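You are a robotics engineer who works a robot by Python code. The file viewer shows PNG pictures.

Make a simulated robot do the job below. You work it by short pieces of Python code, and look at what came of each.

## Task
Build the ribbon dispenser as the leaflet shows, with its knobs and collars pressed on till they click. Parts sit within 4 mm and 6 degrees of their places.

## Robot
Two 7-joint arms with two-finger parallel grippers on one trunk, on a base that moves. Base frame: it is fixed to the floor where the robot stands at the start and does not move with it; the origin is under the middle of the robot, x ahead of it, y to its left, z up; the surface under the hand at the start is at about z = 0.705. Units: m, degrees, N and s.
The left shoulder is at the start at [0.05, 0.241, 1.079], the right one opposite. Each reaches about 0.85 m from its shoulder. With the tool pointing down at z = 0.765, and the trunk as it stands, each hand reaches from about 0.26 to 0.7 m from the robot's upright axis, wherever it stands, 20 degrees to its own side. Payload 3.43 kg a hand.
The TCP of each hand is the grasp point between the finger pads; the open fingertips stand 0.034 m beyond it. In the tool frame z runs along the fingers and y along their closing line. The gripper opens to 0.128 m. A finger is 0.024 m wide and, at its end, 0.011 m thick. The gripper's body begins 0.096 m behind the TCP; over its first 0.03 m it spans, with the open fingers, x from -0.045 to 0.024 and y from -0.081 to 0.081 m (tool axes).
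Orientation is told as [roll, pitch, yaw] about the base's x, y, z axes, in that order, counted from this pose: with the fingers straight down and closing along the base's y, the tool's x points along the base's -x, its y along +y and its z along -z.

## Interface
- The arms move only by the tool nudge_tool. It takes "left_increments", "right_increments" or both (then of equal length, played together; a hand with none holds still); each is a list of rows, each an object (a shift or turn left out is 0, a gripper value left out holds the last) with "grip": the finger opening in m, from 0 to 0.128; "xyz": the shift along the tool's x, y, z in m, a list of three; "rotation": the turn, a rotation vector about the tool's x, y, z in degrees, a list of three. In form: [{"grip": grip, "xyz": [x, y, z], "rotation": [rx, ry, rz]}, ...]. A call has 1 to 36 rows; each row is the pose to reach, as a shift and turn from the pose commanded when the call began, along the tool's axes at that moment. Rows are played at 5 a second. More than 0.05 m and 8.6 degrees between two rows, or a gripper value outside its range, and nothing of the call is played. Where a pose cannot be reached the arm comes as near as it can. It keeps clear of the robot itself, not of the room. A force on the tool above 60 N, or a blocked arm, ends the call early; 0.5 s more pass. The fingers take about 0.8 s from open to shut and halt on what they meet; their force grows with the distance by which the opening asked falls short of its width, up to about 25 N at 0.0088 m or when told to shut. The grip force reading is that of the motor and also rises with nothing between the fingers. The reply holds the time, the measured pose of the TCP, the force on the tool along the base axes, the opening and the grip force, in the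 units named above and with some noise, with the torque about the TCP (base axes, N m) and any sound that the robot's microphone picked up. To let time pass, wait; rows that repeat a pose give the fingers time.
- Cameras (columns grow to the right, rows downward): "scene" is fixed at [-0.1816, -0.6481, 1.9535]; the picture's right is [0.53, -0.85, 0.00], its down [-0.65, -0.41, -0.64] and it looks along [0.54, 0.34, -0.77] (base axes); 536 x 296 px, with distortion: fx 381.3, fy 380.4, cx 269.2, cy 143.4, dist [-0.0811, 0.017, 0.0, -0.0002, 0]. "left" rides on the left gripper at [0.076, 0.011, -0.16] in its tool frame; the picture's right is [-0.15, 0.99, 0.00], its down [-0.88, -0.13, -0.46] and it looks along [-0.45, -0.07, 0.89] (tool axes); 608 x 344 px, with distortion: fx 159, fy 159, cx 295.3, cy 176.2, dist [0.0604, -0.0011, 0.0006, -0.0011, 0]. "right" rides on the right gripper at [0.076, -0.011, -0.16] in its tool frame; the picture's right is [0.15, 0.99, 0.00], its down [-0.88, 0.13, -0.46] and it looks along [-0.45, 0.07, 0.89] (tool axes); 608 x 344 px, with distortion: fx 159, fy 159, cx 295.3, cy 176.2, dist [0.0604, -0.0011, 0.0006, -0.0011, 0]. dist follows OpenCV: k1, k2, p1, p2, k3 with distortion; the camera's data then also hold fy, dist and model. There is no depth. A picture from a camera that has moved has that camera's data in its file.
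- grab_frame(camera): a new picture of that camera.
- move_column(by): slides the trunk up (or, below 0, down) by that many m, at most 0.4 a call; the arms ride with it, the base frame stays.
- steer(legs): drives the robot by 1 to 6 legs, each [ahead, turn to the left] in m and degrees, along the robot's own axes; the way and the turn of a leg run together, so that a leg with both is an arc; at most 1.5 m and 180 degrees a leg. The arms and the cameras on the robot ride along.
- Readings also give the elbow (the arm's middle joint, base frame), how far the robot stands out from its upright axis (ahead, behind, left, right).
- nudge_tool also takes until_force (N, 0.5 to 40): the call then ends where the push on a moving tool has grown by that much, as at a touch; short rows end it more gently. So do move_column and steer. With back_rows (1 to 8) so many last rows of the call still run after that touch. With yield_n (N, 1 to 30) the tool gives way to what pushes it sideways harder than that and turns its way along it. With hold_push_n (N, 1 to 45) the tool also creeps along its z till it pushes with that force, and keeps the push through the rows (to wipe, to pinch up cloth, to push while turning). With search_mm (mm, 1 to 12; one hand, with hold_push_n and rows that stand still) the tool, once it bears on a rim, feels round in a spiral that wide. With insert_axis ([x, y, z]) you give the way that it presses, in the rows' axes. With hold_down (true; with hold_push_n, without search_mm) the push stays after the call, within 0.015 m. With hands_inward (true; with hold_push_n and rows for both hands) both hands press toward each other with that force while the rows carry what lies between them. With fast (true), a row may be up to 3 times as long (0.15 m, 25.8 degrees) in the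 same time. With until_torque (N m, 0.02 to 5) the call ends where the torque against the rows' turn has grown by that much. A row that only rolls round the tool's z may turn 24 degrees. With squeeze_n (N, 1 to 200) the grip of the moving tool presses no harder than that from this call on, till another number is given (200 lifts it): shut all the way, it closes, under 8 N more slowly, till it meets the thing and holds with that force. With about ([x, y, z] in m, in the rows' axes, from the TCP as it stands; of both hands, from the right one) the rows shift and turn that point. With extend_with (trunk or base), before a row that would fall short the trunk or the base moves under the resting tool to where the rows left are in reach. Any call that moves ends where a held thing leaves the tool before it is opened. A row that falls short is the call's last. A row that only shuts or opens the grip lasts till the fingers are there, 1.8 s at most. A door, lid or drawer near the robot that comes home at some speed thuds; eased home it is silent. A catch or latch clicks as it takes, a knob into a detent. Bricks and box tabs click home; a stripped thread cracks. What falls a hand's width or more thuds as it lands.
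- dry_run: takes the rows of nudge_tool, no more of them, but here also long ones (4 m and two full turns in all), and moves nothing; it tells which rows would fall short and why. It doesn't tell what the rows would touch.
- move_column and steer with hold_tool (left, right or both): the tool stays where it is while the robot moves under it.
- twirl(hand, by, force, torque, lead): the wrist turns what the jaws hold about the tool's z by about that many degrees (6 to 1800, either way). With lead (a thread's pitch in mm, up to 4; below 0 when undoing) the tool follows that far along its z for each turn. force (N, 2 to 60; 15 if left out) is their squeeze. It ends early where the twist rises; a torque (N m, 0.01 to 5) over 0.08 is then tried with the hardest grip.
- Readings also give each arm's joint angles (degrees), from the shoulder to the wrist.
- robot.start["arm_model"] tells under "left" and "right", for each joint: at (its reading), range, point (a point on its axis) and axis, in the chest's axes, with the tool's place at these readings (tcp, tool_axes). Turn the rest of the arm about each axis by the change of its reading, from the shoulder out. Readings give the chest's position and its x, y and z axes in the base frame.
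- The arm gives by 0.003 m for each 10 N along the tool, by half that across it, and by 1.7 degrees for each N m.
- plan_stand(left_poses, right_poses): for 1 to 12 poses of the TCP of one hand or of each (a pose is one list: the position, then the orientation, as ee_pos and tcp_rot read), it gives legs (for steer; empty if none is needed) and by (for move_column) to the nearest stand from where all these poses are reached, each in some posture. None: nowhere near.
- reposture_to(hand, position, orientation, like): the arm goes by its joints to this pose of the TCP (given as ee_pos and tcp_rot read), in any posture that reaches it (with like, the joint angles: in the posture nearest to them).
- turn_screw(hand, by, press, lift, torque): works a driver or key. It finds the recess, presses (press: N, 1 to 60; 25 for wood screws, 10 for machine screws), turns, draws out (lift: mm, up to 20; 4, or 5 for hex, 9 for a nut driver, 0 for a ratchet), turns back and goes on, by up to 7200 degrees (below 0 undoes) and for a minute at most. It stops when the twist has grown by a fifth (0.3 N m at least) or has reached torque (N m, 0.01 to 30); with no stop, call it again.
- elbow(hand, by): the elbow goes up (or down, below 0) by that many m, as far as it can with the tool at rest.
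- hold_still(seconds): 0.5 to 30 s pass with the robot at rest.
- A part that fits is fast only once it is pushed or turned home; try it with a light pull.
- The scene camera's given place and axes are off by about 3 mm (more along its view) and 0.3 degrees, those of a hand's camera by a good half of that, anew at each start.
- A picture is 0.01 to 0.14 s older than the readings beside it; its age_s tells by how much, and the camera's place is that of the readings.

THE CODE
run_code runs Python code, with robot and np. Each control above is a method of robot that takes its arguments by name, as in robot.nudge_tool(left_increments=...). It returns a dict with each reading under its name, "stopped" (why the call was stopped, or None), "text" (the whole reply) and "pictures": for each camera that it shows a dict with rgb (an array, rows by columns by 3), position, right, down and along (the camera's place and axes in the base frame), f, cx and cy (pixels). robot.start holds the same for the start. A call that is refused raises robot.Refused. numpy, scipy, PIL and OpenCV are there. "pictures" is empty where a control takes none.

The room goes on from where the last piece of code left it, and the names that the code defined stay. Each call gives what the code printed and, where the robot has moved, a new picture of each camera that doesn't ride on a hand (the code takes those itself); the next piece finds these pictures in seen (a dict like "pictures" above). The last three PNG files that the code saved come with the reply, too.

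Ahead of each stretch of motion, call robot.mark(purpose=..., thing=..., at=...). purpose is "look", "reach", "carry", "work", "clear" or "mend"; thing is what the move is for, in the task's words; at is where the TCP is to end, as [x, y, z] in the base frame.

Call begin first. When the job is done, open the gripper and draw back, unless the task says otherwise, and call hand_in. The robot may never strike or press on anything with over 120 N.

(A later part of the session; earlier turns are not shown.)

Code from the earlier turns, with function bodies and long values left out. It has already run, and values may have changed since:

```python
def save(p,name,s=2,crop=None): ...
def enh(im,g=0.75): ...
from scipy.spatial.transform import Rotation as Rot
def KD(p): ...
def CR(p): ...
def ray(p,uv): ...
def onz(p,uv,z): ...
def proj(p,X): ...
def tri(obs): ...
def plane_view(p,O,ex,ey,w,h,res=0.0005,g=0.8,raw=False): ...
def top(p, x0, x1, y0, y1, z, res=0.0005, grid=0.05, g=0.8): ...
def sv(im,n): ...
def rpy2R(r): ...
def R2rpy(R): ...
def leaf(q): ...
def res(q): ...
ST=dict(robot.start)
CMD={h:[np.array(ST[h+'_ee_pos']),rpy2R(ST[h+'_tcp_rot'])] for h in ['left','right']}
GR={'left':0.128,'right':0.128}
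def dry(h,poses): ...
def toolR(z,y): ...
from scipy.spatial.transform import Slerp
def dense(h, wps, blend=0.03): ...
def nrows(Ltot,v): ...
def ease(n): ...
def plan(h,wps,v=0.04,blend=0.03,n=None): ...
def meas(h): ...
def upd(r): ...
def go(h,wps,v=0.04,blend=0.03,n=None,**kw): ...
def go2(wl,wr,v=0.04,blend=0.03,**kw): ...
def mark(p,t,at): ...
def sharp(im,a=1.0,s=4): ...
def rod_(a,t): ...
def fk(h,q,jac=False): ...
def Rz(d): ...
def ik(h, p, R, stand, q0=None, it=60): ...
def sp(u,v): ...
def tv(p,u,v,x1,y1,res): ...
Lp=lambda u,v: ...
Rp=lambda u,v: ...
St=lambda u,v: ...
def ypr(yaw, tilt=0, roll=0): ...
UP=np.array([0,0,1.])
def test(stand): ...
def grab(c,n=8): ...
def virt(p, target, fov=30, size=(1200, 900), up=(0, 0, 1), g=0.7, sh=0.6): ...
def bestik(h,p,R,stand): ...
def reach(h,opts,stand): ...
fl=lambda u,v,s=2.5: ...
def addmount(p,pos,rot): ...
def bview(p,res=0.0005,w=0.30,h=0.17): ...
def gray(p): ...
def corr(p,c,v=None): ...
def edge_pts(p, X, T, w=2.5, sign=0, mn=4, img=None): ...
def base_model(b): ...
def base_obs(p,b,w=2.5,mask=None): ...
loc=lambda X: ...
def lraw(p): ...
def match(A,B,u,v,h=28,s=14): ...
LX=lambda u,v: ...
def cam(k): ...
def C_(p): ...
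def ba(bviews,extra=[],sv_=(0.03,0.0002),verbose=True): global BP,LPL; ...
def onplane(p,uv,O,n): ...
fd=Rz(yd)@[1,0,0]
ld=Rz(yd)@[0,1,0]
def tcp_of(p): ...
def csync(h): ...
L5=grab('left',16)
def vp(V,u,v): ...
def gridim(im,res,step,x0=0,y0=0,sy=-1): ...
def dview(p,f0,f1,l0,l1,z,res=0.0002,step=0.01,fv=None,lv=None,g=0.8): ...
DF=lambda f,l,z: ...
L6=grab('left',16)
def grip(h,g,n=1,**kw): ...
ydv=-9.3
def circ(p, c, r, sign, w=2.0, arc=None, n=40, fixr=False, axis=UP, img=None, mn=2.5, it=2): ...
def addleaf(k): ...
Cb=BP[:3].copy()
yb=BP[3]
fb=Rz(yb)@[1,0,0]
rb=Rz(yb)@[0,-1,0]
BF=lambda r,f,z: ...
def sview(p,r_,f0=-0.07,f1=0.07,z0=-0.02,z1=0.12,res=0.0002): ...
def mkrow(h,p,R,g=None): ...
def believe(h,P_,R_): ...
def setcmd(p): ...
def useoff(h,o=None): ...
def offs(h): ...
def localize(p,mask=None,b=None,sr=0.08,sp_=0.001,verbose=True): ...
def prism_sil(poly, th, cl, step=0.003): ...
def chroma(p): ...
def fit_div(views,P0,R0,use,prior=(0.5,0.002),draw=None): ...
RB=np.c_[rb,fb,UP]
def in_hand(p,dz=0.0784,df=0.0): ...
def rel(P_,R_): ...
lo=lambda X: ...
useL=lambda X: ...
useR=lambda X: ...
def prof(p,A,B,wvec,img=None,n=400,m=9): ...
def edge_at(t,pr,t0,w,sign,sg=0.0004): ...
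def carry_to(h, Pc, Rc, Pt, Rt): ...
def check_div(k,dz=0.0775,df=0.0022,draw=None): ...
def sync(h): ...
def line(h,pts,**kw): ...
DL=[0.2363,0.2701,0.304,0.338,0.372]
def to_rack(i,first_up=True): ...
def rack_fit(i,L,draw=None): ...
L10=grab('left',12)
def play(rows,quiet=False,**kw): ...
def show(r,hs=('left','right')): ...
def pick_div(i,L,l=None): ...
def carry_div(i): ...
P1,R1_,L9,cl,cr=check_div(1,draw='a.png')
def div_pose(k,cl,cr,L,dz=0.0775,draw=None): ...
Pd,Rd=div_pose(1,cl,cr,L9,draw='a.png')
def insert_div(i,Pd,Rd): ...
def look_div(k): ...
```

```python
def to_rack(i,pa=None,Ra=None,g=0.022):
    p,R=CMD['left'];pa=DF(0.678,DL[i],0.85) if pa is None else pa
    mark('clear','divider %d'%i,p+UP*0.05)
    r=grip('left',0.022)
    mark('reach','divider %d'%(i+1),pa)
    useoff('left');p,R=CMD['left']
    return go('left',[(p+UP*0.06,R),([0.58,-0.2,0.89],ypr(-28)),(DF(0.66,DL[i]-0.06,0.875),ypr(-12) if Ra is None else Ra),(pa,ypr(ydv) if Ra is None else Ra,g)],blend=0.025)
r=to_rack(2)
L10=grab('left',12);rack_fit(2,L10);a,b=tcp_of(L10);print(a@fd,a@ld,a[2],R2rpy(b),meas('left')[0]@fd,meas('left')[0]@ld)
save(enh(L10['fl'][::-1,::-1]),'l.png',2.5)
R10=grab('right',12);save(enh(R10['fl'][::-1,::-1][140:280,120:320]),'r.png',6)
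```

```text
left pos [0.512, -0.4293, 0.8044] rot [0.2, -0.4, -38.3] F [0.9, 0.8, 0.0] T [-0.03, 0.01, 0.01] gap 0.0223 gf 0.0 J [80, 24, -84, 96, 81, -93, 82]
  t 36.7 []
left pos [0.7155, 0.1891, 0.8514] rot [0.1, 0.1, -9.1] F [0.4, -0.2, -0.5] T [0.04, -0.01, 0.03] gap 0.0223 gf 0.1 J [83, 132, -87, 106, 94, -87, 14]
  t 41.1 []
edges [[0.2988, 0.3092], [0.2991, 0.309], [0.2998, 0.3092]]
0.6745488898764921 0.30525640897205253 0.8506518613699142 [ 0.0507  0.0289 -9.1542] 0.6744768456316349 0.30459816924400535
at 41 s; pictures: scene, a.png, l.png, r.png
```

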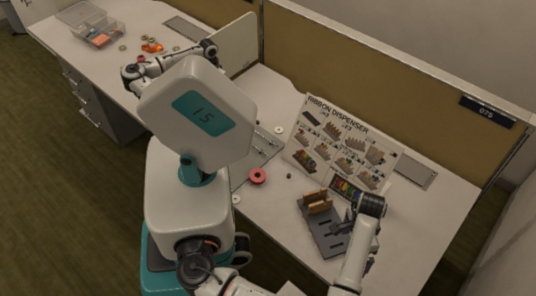

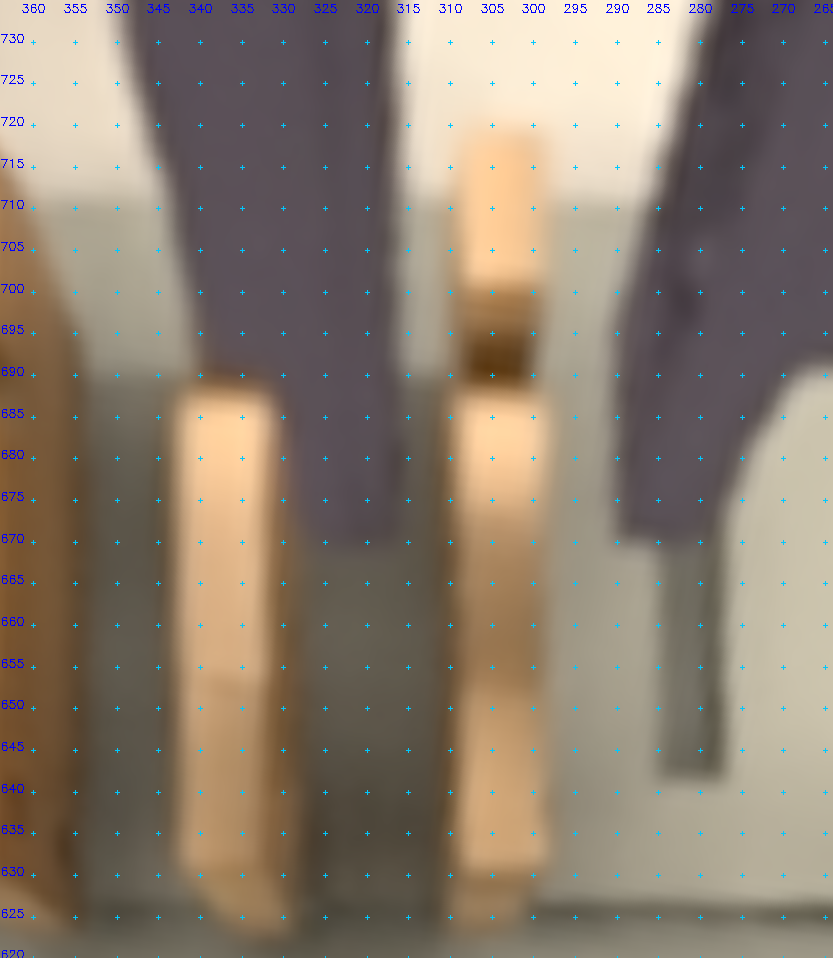

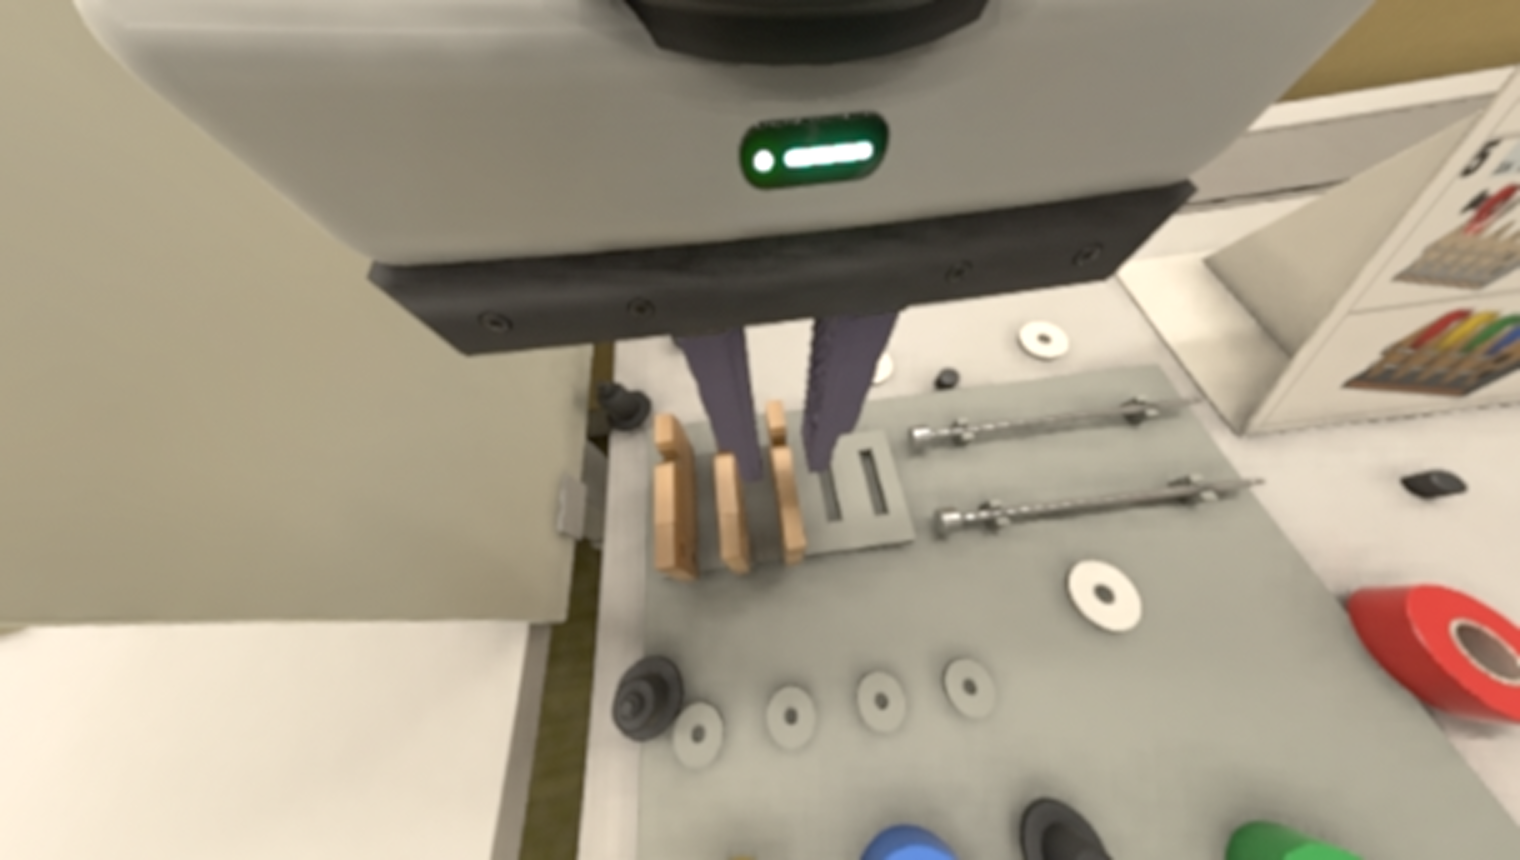

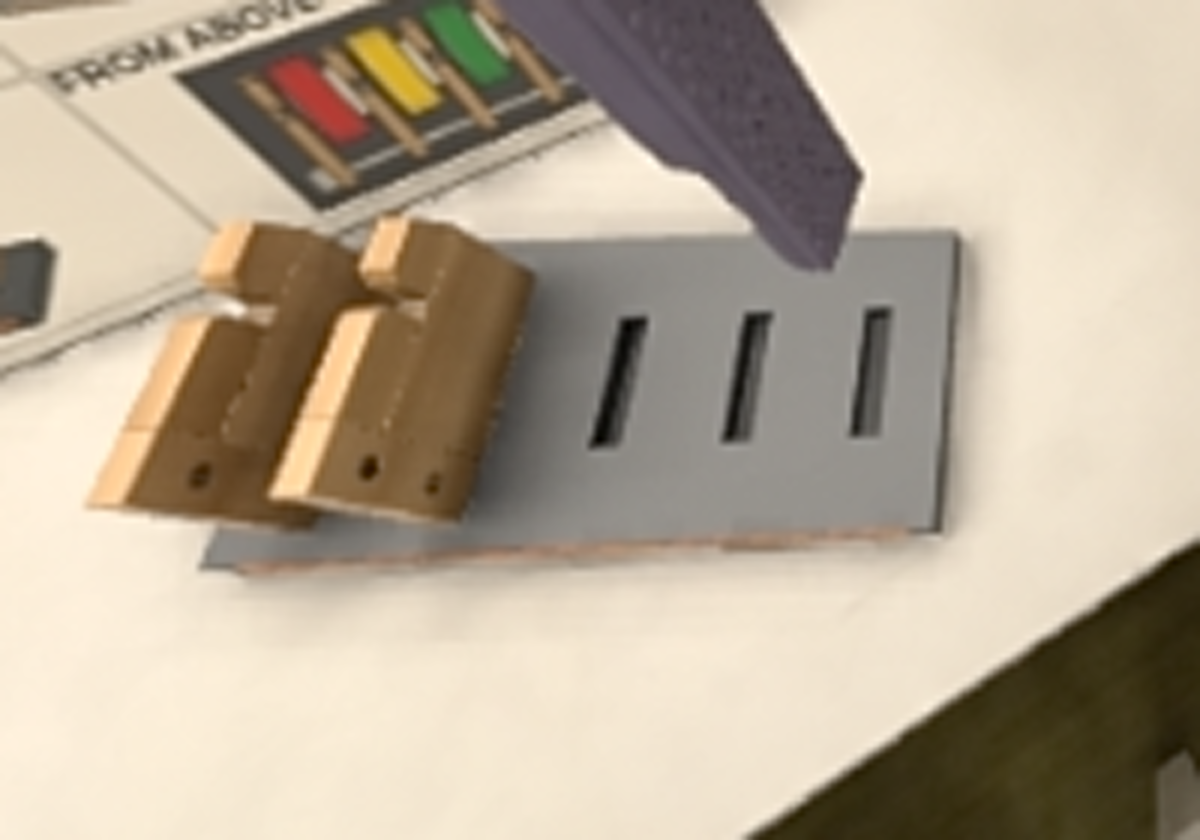

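```python
c=C_(L10);Pt,Rt=tcp_of(L10)
for x in (0.02,0.024):
    X=onplane(c,[fl(370,277),fl(1196,190),fl(468,353),fl(1110,278),fl(1166,0),fl(76,5)],Pt+Rt[:,0]*x,Rt[:,0]);print(((X-Pt)@Rt).round(4).tolist())
X,e=tri([(C_(L5),fl(280,636)),(C_(L6),fl(440,657)),(c,fl(566,620))]);print('screen corner',X@fd,X@ld,X[2],e)
X,e=tri([(C_(L5),fl(297,541)),(C_(L6),fl(428,560)),(c,fl(557,532))]);print('clamp',X@fd,X@ld,X[2],e)
pick_div(2,L10);carry_div(2)
Pd,Rd=look_div(2)
```

```text
[[0.02, 0.0663, -0.1141], [0.02, -0.0682, -0.114], [0.02, 0.0655, -0.0951], [0.02, -0.0686, -0.0949], [0.02, -0.0399, -0.139], [0.02, 0.0632, -0.1422]]
[[0.024, 0.0625, -0.1174], [0.024, -0.0625, -0.1173], [0.024, 0.0617, -0.0998], [0.024, -0.0629, -0.0996], [0.024, -0.0362, -0.1406], [0.024, 0.0596, -0.1436]]
screen corner 0.6196183959874214 0.44891907196662545 0.7241783765686369 [array([-0.9,  0.1]), array([1.4, 0.5]), array([-0.6, -0.7])]
clamp 0.6705625016126181 0.44968350446199096 0.7487875438322099 [array([ 0.4, -0.5]), array([0.1, 0.4]), array([-0.2,  0.2])]
left pos [0.7215, 0.1861, 0.8061] rot [0.2, 0.1, -9.1] F [0.4, 1.8, 0.7] T [0.06, -0.01, 0.01] gap 0.0092 gf 24.9 J [84, 130, -95, 105, 91, -80, 15]
  t 43.0 []
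left pos [0.485, -0.4653, 0.8202] rot [0.2, -0.1, -38.1] F [0.7, -0.3, -0.6] T [-0.03, 0.01, -0.03] gap 0.0092 gf 25.1 J [85, 16, -87, 88, 85, -92, 83]
  t 47.8 []
left (array([-1.04, -1.69, 18.62]), array([0.09, 0.02, 0.41])) right: shoulder z 20.2 tab [-28.1  22.7] mid -2.71
at 48 s; pictures: scene, a.png
```

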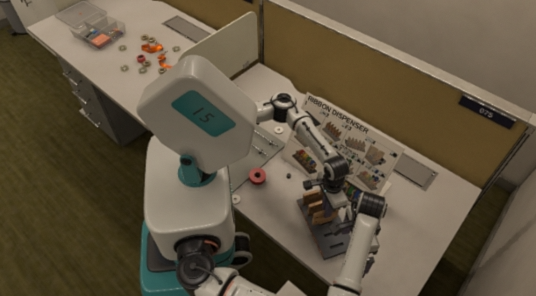

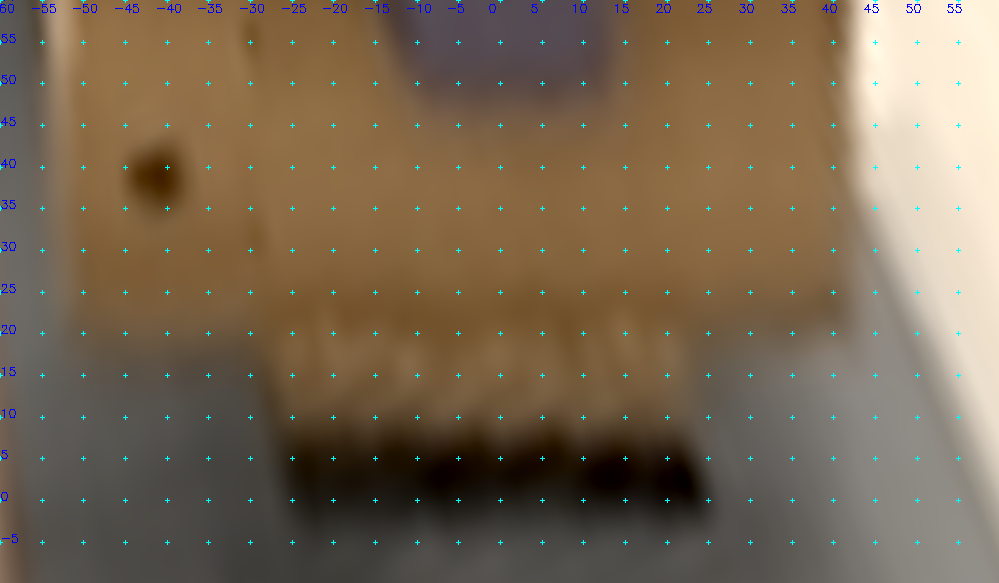

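```python
insert_div(2,Pd,Rd)
_=look_div(2)
```

```text
left pos [0.4842, -0.4677, 0.8034] rot [0.4, 0.0, -38.1] F [0.4, 0.1, -0.5] T [0.01, -0.03, 0.01] gap 0.0092 gf 25.1 J [83, 15, -88, 87, 83, -90, 82]
  t 49.6 ["stopped in row 5 (left hand): the force on the tool changed by as much as was asked; the commanded pose now lies on the row's line, as far along as the tool got"]
sank 16.8 of 19.7
left (array([0.59, 0.85, 0.13]), array([0.03, 0.22, 0.28])) right: shoulder z 2.1 tab [-26.8  24.3] mid -1.29
at 50 s; pictures: scene, a.png
```

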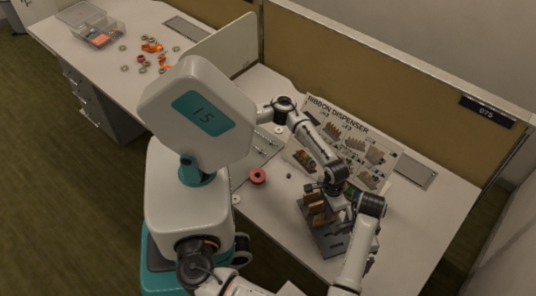

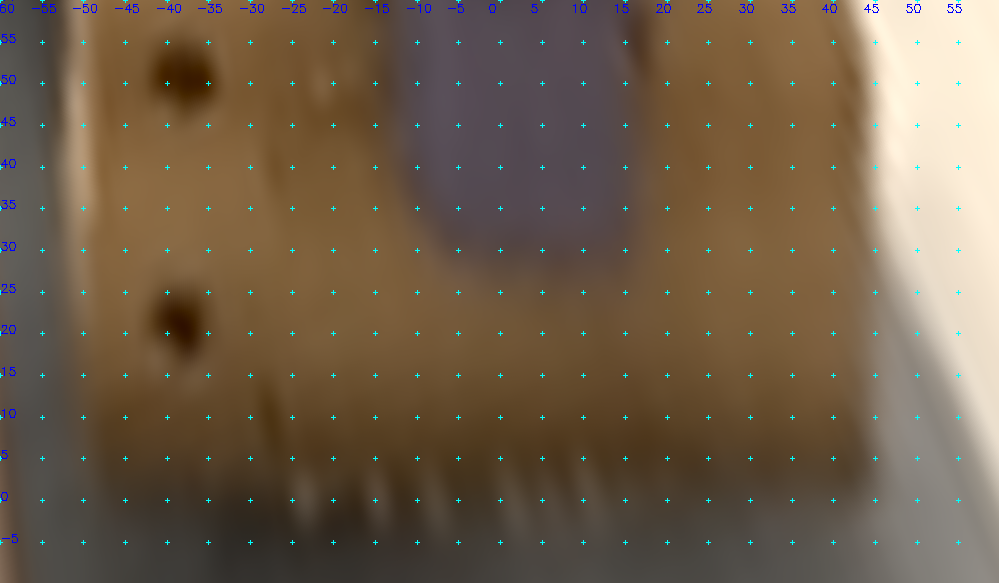

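```python
i=3;p,R=CMD['left'];pa=DF(0.678,DL[i],0.85)
mark('clear','divider 3',p+UP*0.05)
r=grip('left',0.022)
mark('reach','divider 4',pa)
useoff('left');p,R=CMD['left'];sync('right')
pr_=BF(0.29,0.0,0.10);Rr_=ypr(yb)
dry('right',[(pr_,Rr_)])
r=go2([(p+UP*0.06,R),([0.58,-0.2,0.89],ypr(-28)),(DF(0.66,DL[i]-0.06,0.875),ypr(-12)),(pa,ypr(ydv))],[(pr_+UP*0.06,Rr_),(pr_,Rr_,0.04)],blend=0.025)
L11=grab('left',12);rack_fit(3,L11);a,b=tcp_of(L11);print(a@fd,a@ld,a[2],R2rpy(b),meas('left')[0]@fd,meas('left')[0]@ld, ST['left_elbow'])
save(enh(L11['fl'][::-1,::-1]),'l.png',2.5)
R11=grab('right',12);save(enh(R11['fl'][::-1,::-1]),'r.png',2.5)
```

```text
left pos [0.4835, -0.4688, 0.8031] rot [0.4, -0.1, -38.1] F [0.4, -0.4, -0.3] T [-0.01, 0.01, -0.01] gap 0.0224 gf 0.0 J [83, 15, -88, 87, 83, -90, 83]
  t 50.5 []
every row is in reach
left pos [0.7228, 0.2253, 0.8507] rot [-0.1, 0.0, -9.3] F [0.0, -0.3, -0.5] T [-0.04, -0.01, 0.0] gap 0.0224 gf 0.1 J [88, 132, -88, 100, 92, -90, 7]
right pos [0.3067, -0.6936, 0.8246] rot [0.0, 0.2, -38.3] F [0.5, 1.3, -0.5] T [0.0, -0.03, 0.01] gap 0.0396 gf 0.1 J [84, 45, -84, 88, -94, 91, -148]
  t 55.1 []
edges [[0.3331, 0.3442], [0.3335, 0.3436], [0.3335, 0.344]]
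0.6756153122117506 0.34075325112577576 0.850391262744874 [-0.076  -0.1328 -9.3456] 0.6757020071907002 0.34150655554243603 [0.4294, 0.2907, 1.0853]
at 55 s; pictures: scene, a.png, l.png, r.png
```

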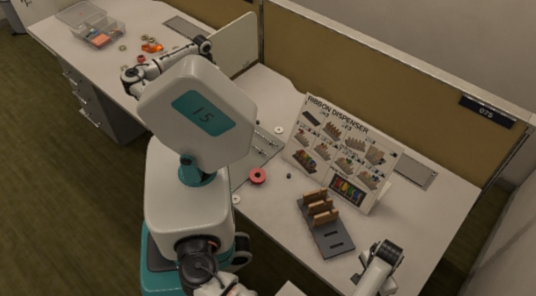

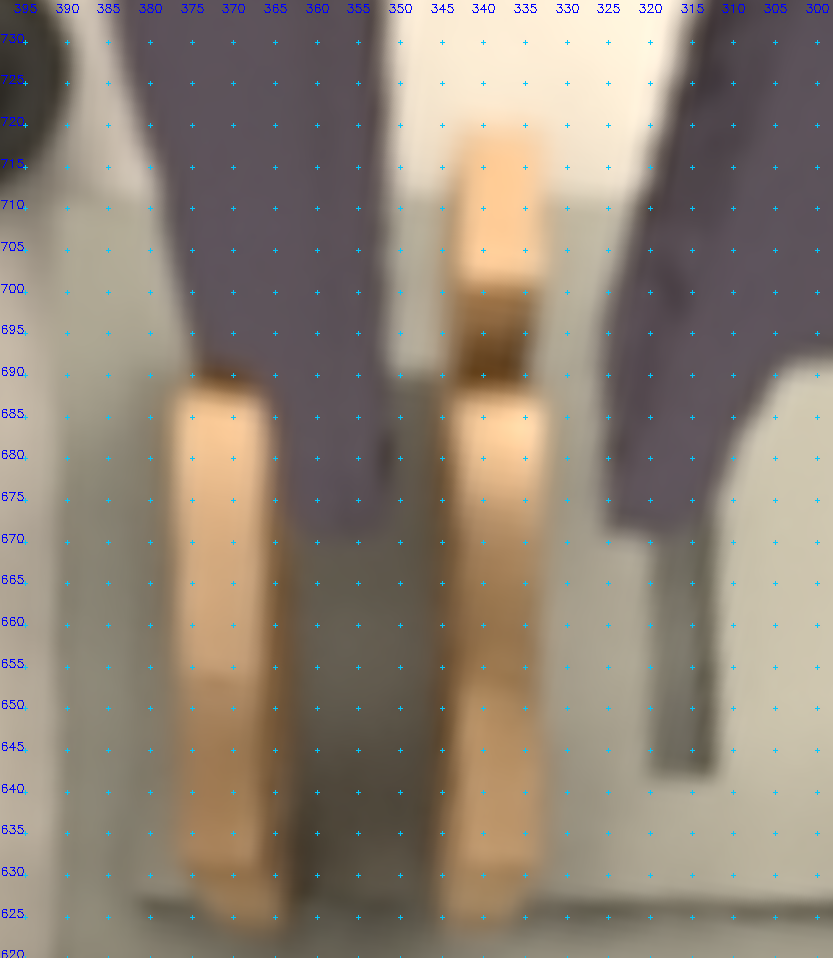

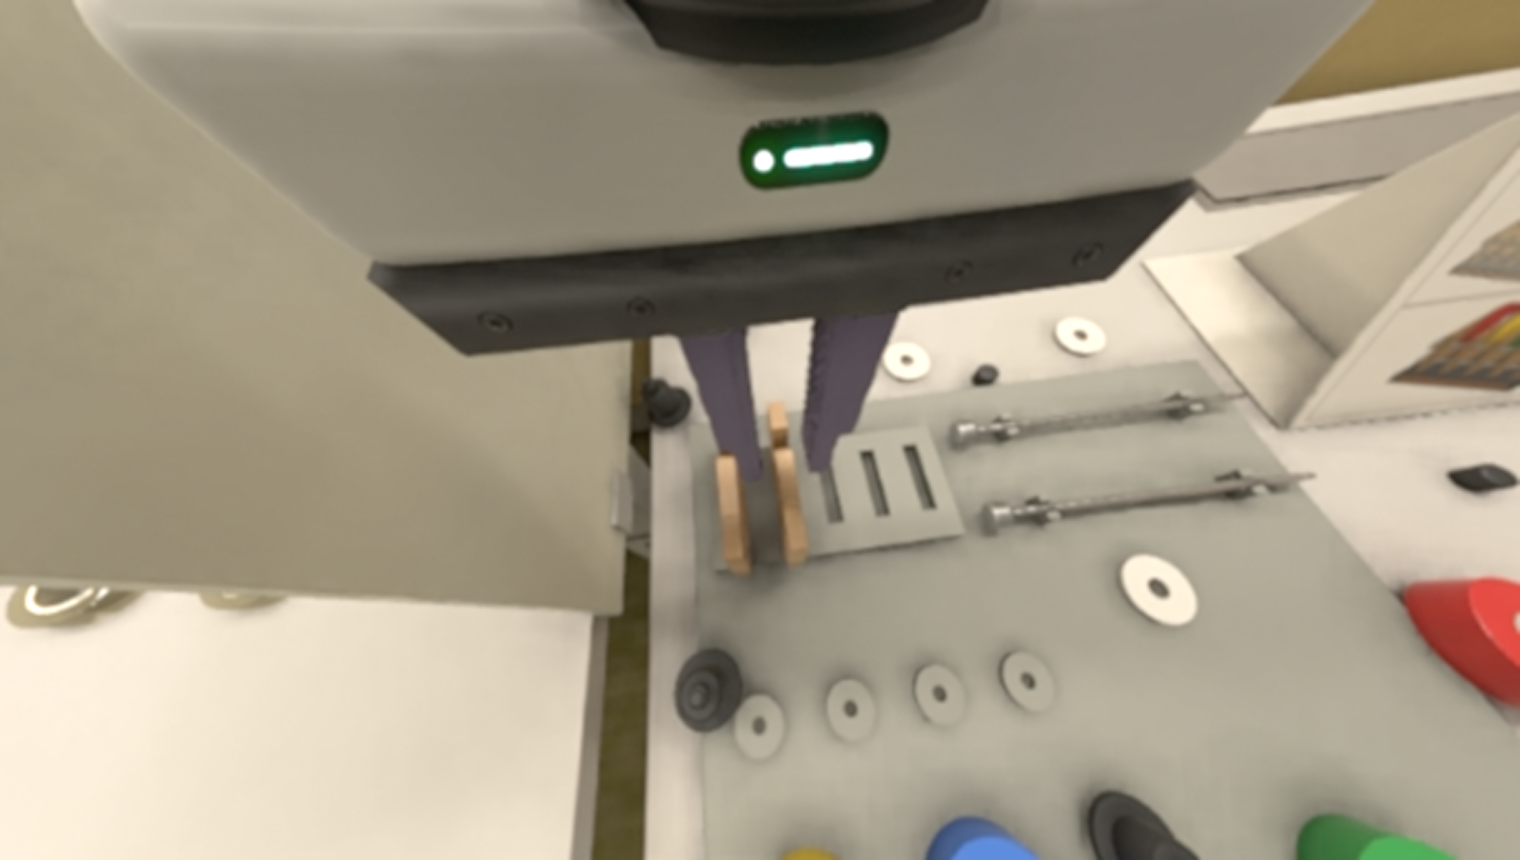

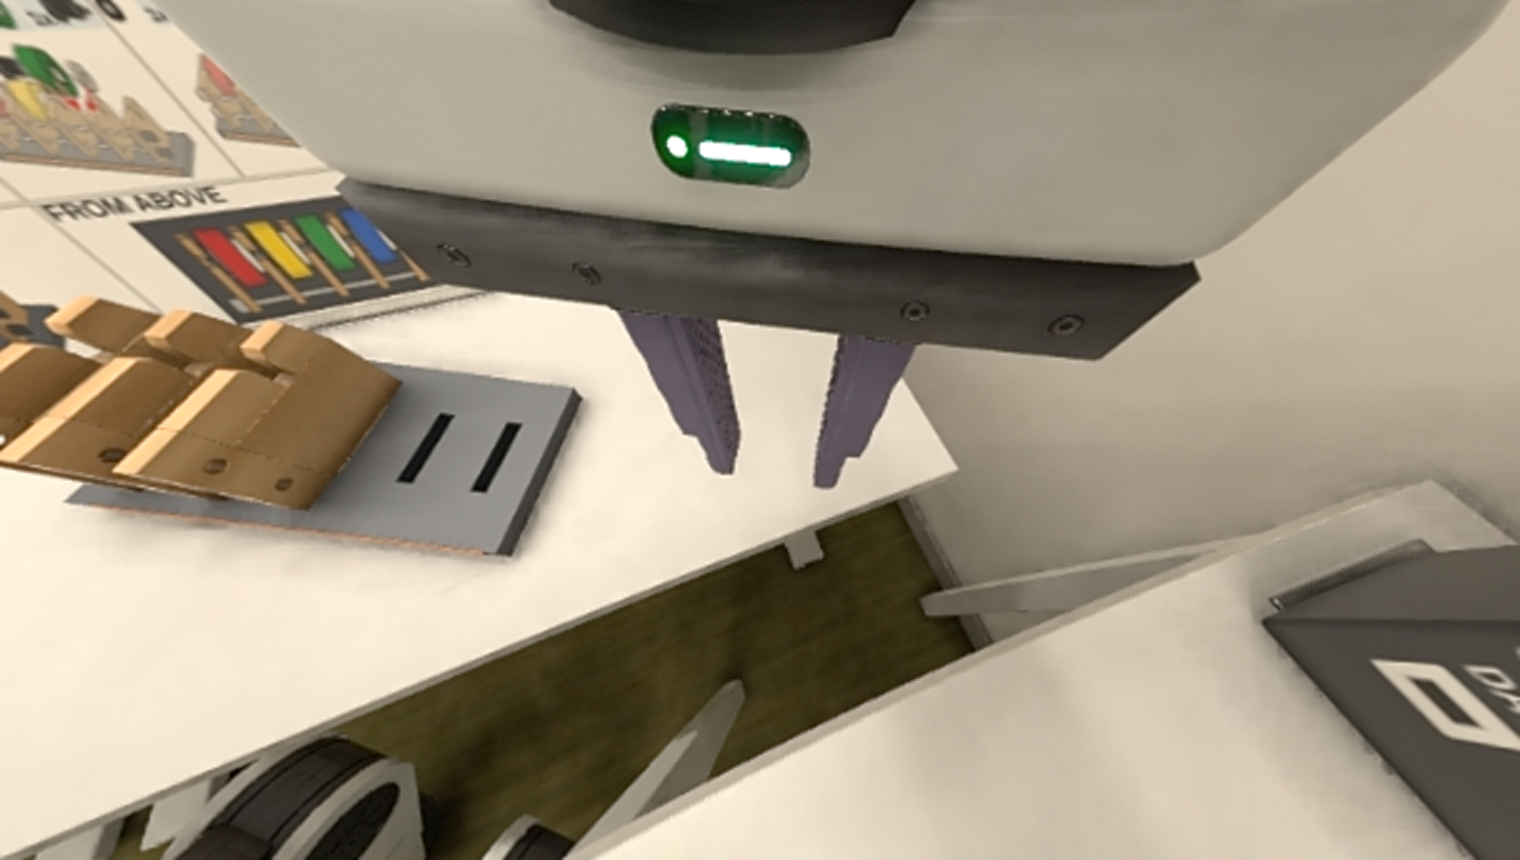

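```python
A=[];B=[]
for L,pts in ((L11,[(622,605),(625,560),(630,400)]),(L10,[(567,610),(572,560),(588,400)]),(L6,[(442,650),(462,570),(492,410)]),(L5,[(285,628),(320,565),(410,400)])):
    c=C_(L)
    for u,v in pts:
        X=onz(c,fl(u,v),0.73);d=X-c['position'];s=(d@ld)/d[2];A.append([1,-s]);B.append(c['position']@ld-s*c['position'][2]);print(round(X@fd,3),round(X@ld,4),end=' | ')
    print()
print(np.linalg.lstsq(np.array(A),np.array(B),rcond=None)[0])
sv(np.hstack([dview(C_(L),0.60,0.80,0.40,0.48,0.728,0.00025) for L in (L11,L10,L6,L5)]),'b.png')
pick_div(3,L11,0.3385);carry_div(3)
def look_div(k):
    L=grab('left',10);Rr=grab('right',12);rk=-0.096+0.048*k
    cl=localize(L,lambda X:(lo(X)[0]>rk+0.02)|((lo(X)[0]<-0.11))|(lo(X)[1]<-0.055));cr=localize(Rr,lambda X:(lo(X)[0]>rk+0.003))
    globals().update(Llast=L,Rlast=Rr,cl=cl,cr=cr)
    return div_pose(k,cl,cr,L,draw='a.png')
Pd,Rd=look_div(3)
save(enh(Rlast['fl'][::-1,::-1]),'r.png',2.5)
```

```text
0.625 0.4493 | 0.652 0.4487 | 0.775 0.4492 | 
0.626 0.4474 | 0.655 0.4477 | 0.778 0.4473 | 
0.622 0.4426 | 0.665 0.4422 | 0.783 0.4459 | 
0.623 0.4439 | 0.661 0.4466 | 0.805 0.4545 | 
[0.4476 0.7293]
left pos [0.7255, 0.22, 0.8058] rot [0.6, 0.2, -9.4] F [1.3, 1.6, 0.1] T [0.13, -0.02, 0.03] gap 0.0095 gf 25.0 J [90, 131, -97, 100, 88, -84, 9]
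  t 57.5 []
left pos [0.4513, -0.5054, 0.8195] rot [0.1, 0.2, -38.2] F [-0.6, -0.2, -0.7] T [-0.02, -0.02, 0.02] gap 0.0095 gf 24.8 J [84, 6, -86, 78, 84, -92, 82]
  t 62.7 []
loc left 36 med px 0.10 shift of base in view (r,f) mm [ 1.04 -0.77]
loc right 34 med px 0.07 shift of base in view (r,f) mm [0.4  0.62]
left (array([49.46, -1.88, 18.95]), array([-0.1 , -0.01,  0.28])) right: shoulder z 18.7 tab [-27.9  22.7] mid -2.61
at 63 s; pictures: scene, b.png, a.png, r.png
```

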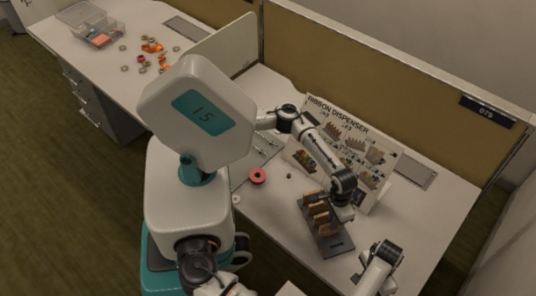

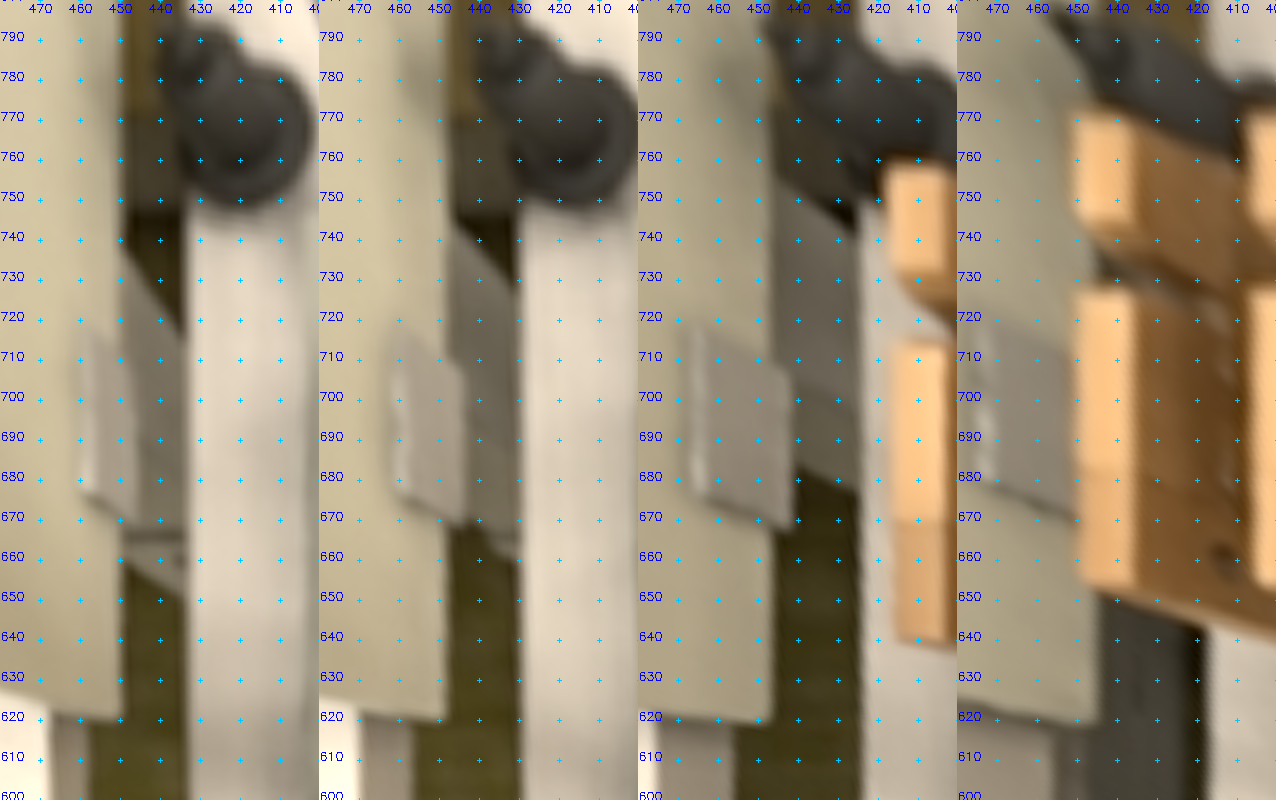

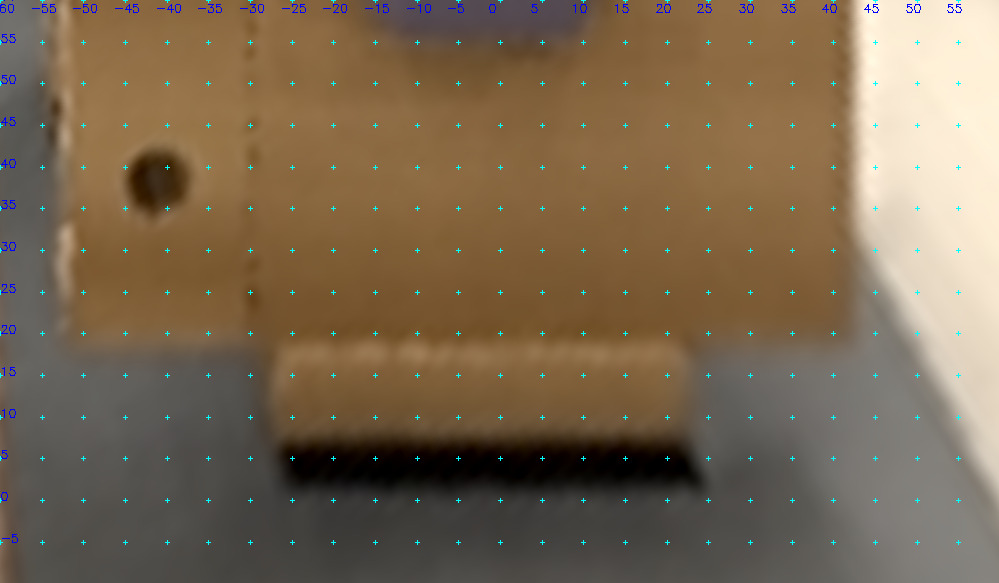

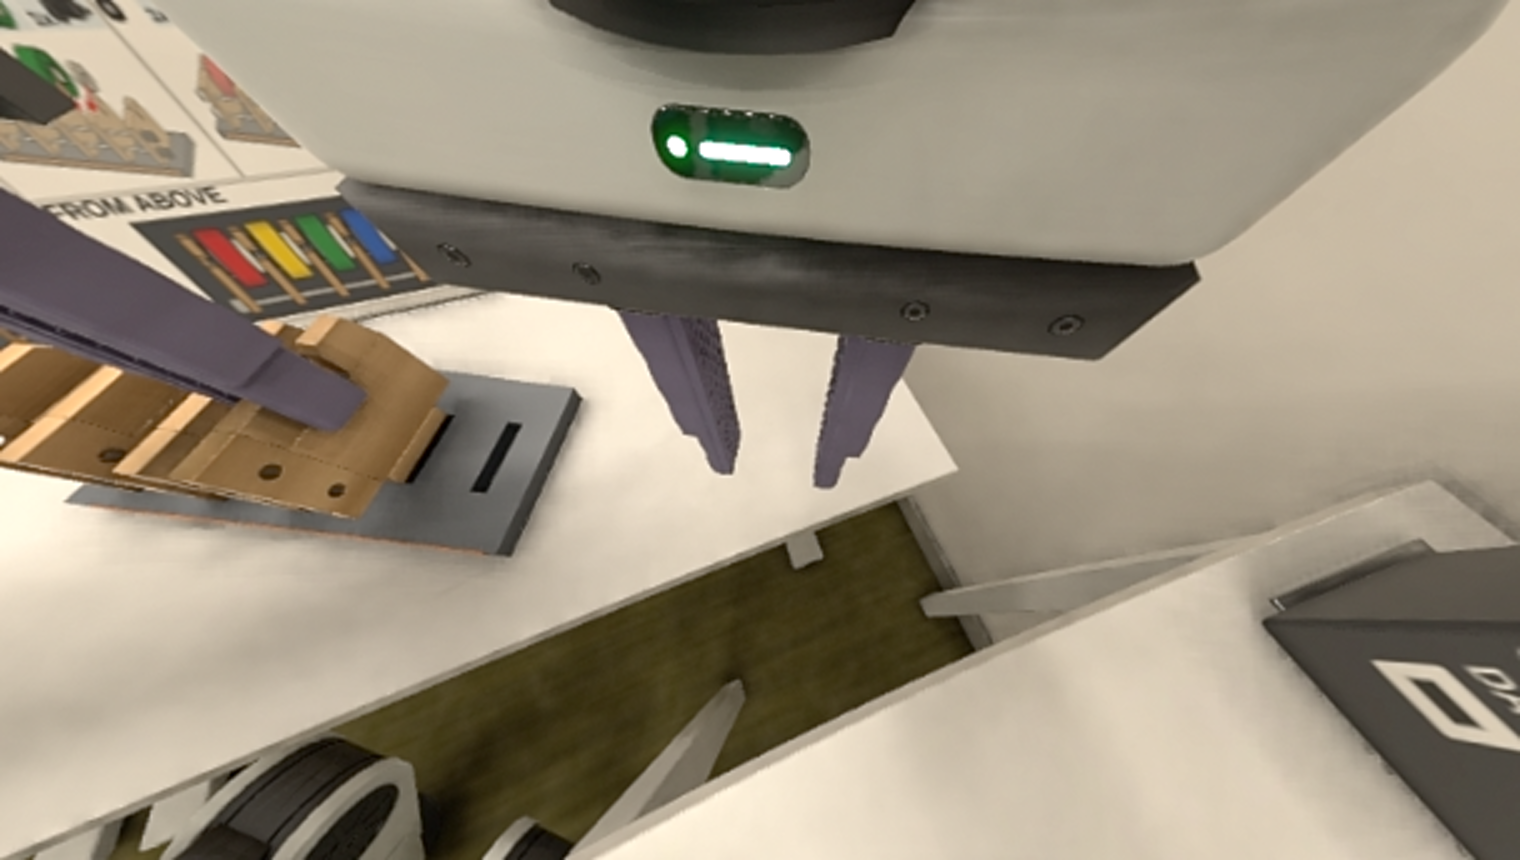

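```python
insert_div(3,Pd,Rd)
_=look_div(3)
```

```text
left pos [0.4561, -0.5046, 0.8024] rot [-0.2, 0.0, -38.2] F [-1.3, -0.1, 8.4] T [0.0, 0.11, -0.07] gap 0.0095 gf 25.4 J [82, 7, -87, 78, 82, -90, 82]
  t 64.0 []
sank 17.1 of 18.2
loc left 39 med px 0.11 shift of base in view (r,f) mm [ 0.88 -0.78]
loc right 34 med px 0.19 shift of base in view (r,f) mm [-0.53  0.47]
left (array([47.38,  0.52,  0.95]), array([-0.21, -0.43,  0.21])) right: shoulder z 0.4 tab [-24.8  25.5] mid 0.36
at 64 s; pictures: scene, a.png
```

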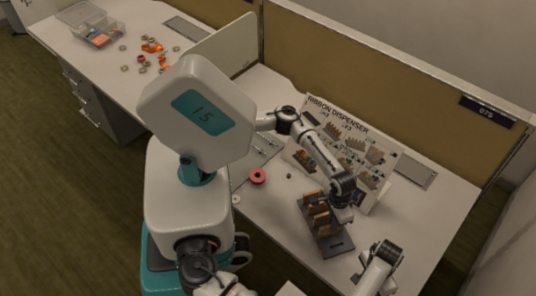

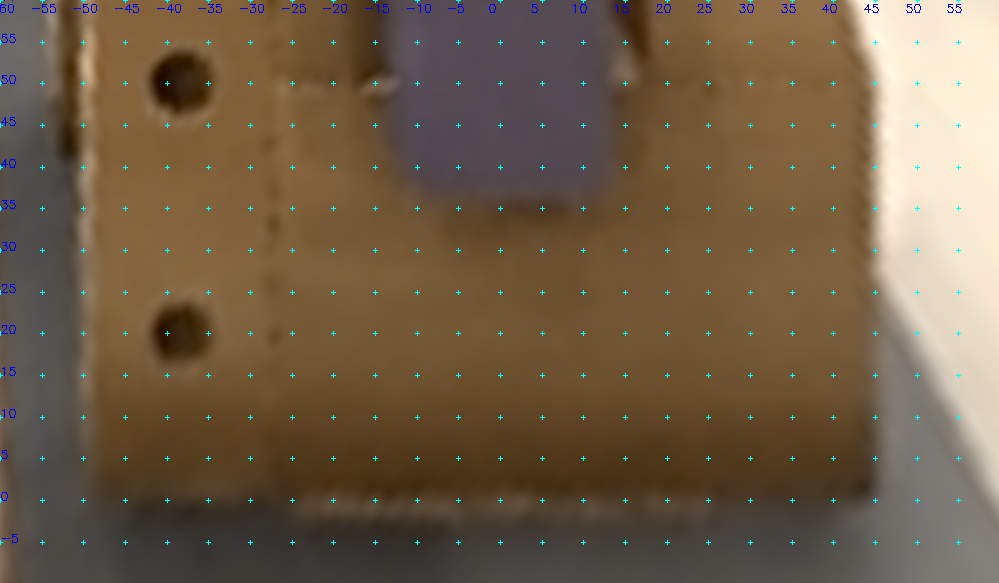

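```python
r=to_rack(4,DF(0.680,0.360,0.852))
L12=grab('left',12);rack_fit(4,L12);a,b=tcp_of(L12);print(a@fd,a@ld,a[2],R2rpy(b),meas('left')[0]@fd,meas('left')[0]@ld, ST['left_elbow'])
save(enh(L12['fl'][::-1,::-1]),'l.png',2.5)
S12=grab('scene',12);save(enh(S12['fl'][0:100,110:280]),'s.png',7)
```

```text
left pos [0.4563, -0.5043, 0.8023] rot [-0.2, 0.0, -38.2] F [-0.6, -0.9, 0.0] T [0.03, 0.03, -0.01] gap 0.0222 gf 0.0 J [82, 7, -87, 78, 82, -90, 82]
  t 65.2 []
left pos [0.7277, 0.2451, 0.8535] rot [0.0, -0.1, -9.2] F [0.0, -0.1, 0.1] T [0.02, 0.01, -0.01] gap 0.0222 gf 0.1 J [88, 132, -89, 96, 91, -90, 4]
  t 70.3 []
edges [[0.3661, 0.3759], [0.3663, 0.3758], [0.3667, 0.3763]]
0.6768655087420671 0.3607628789882309 0.8532696460240561 [ 0.0272 -0.0566 -9.1028] 0.6772668640421913 0.36184374372159056 [0.4301, 0.2933, 1.0907]
at 70 s; pictures: scene, a.png, l.png, s.png
```

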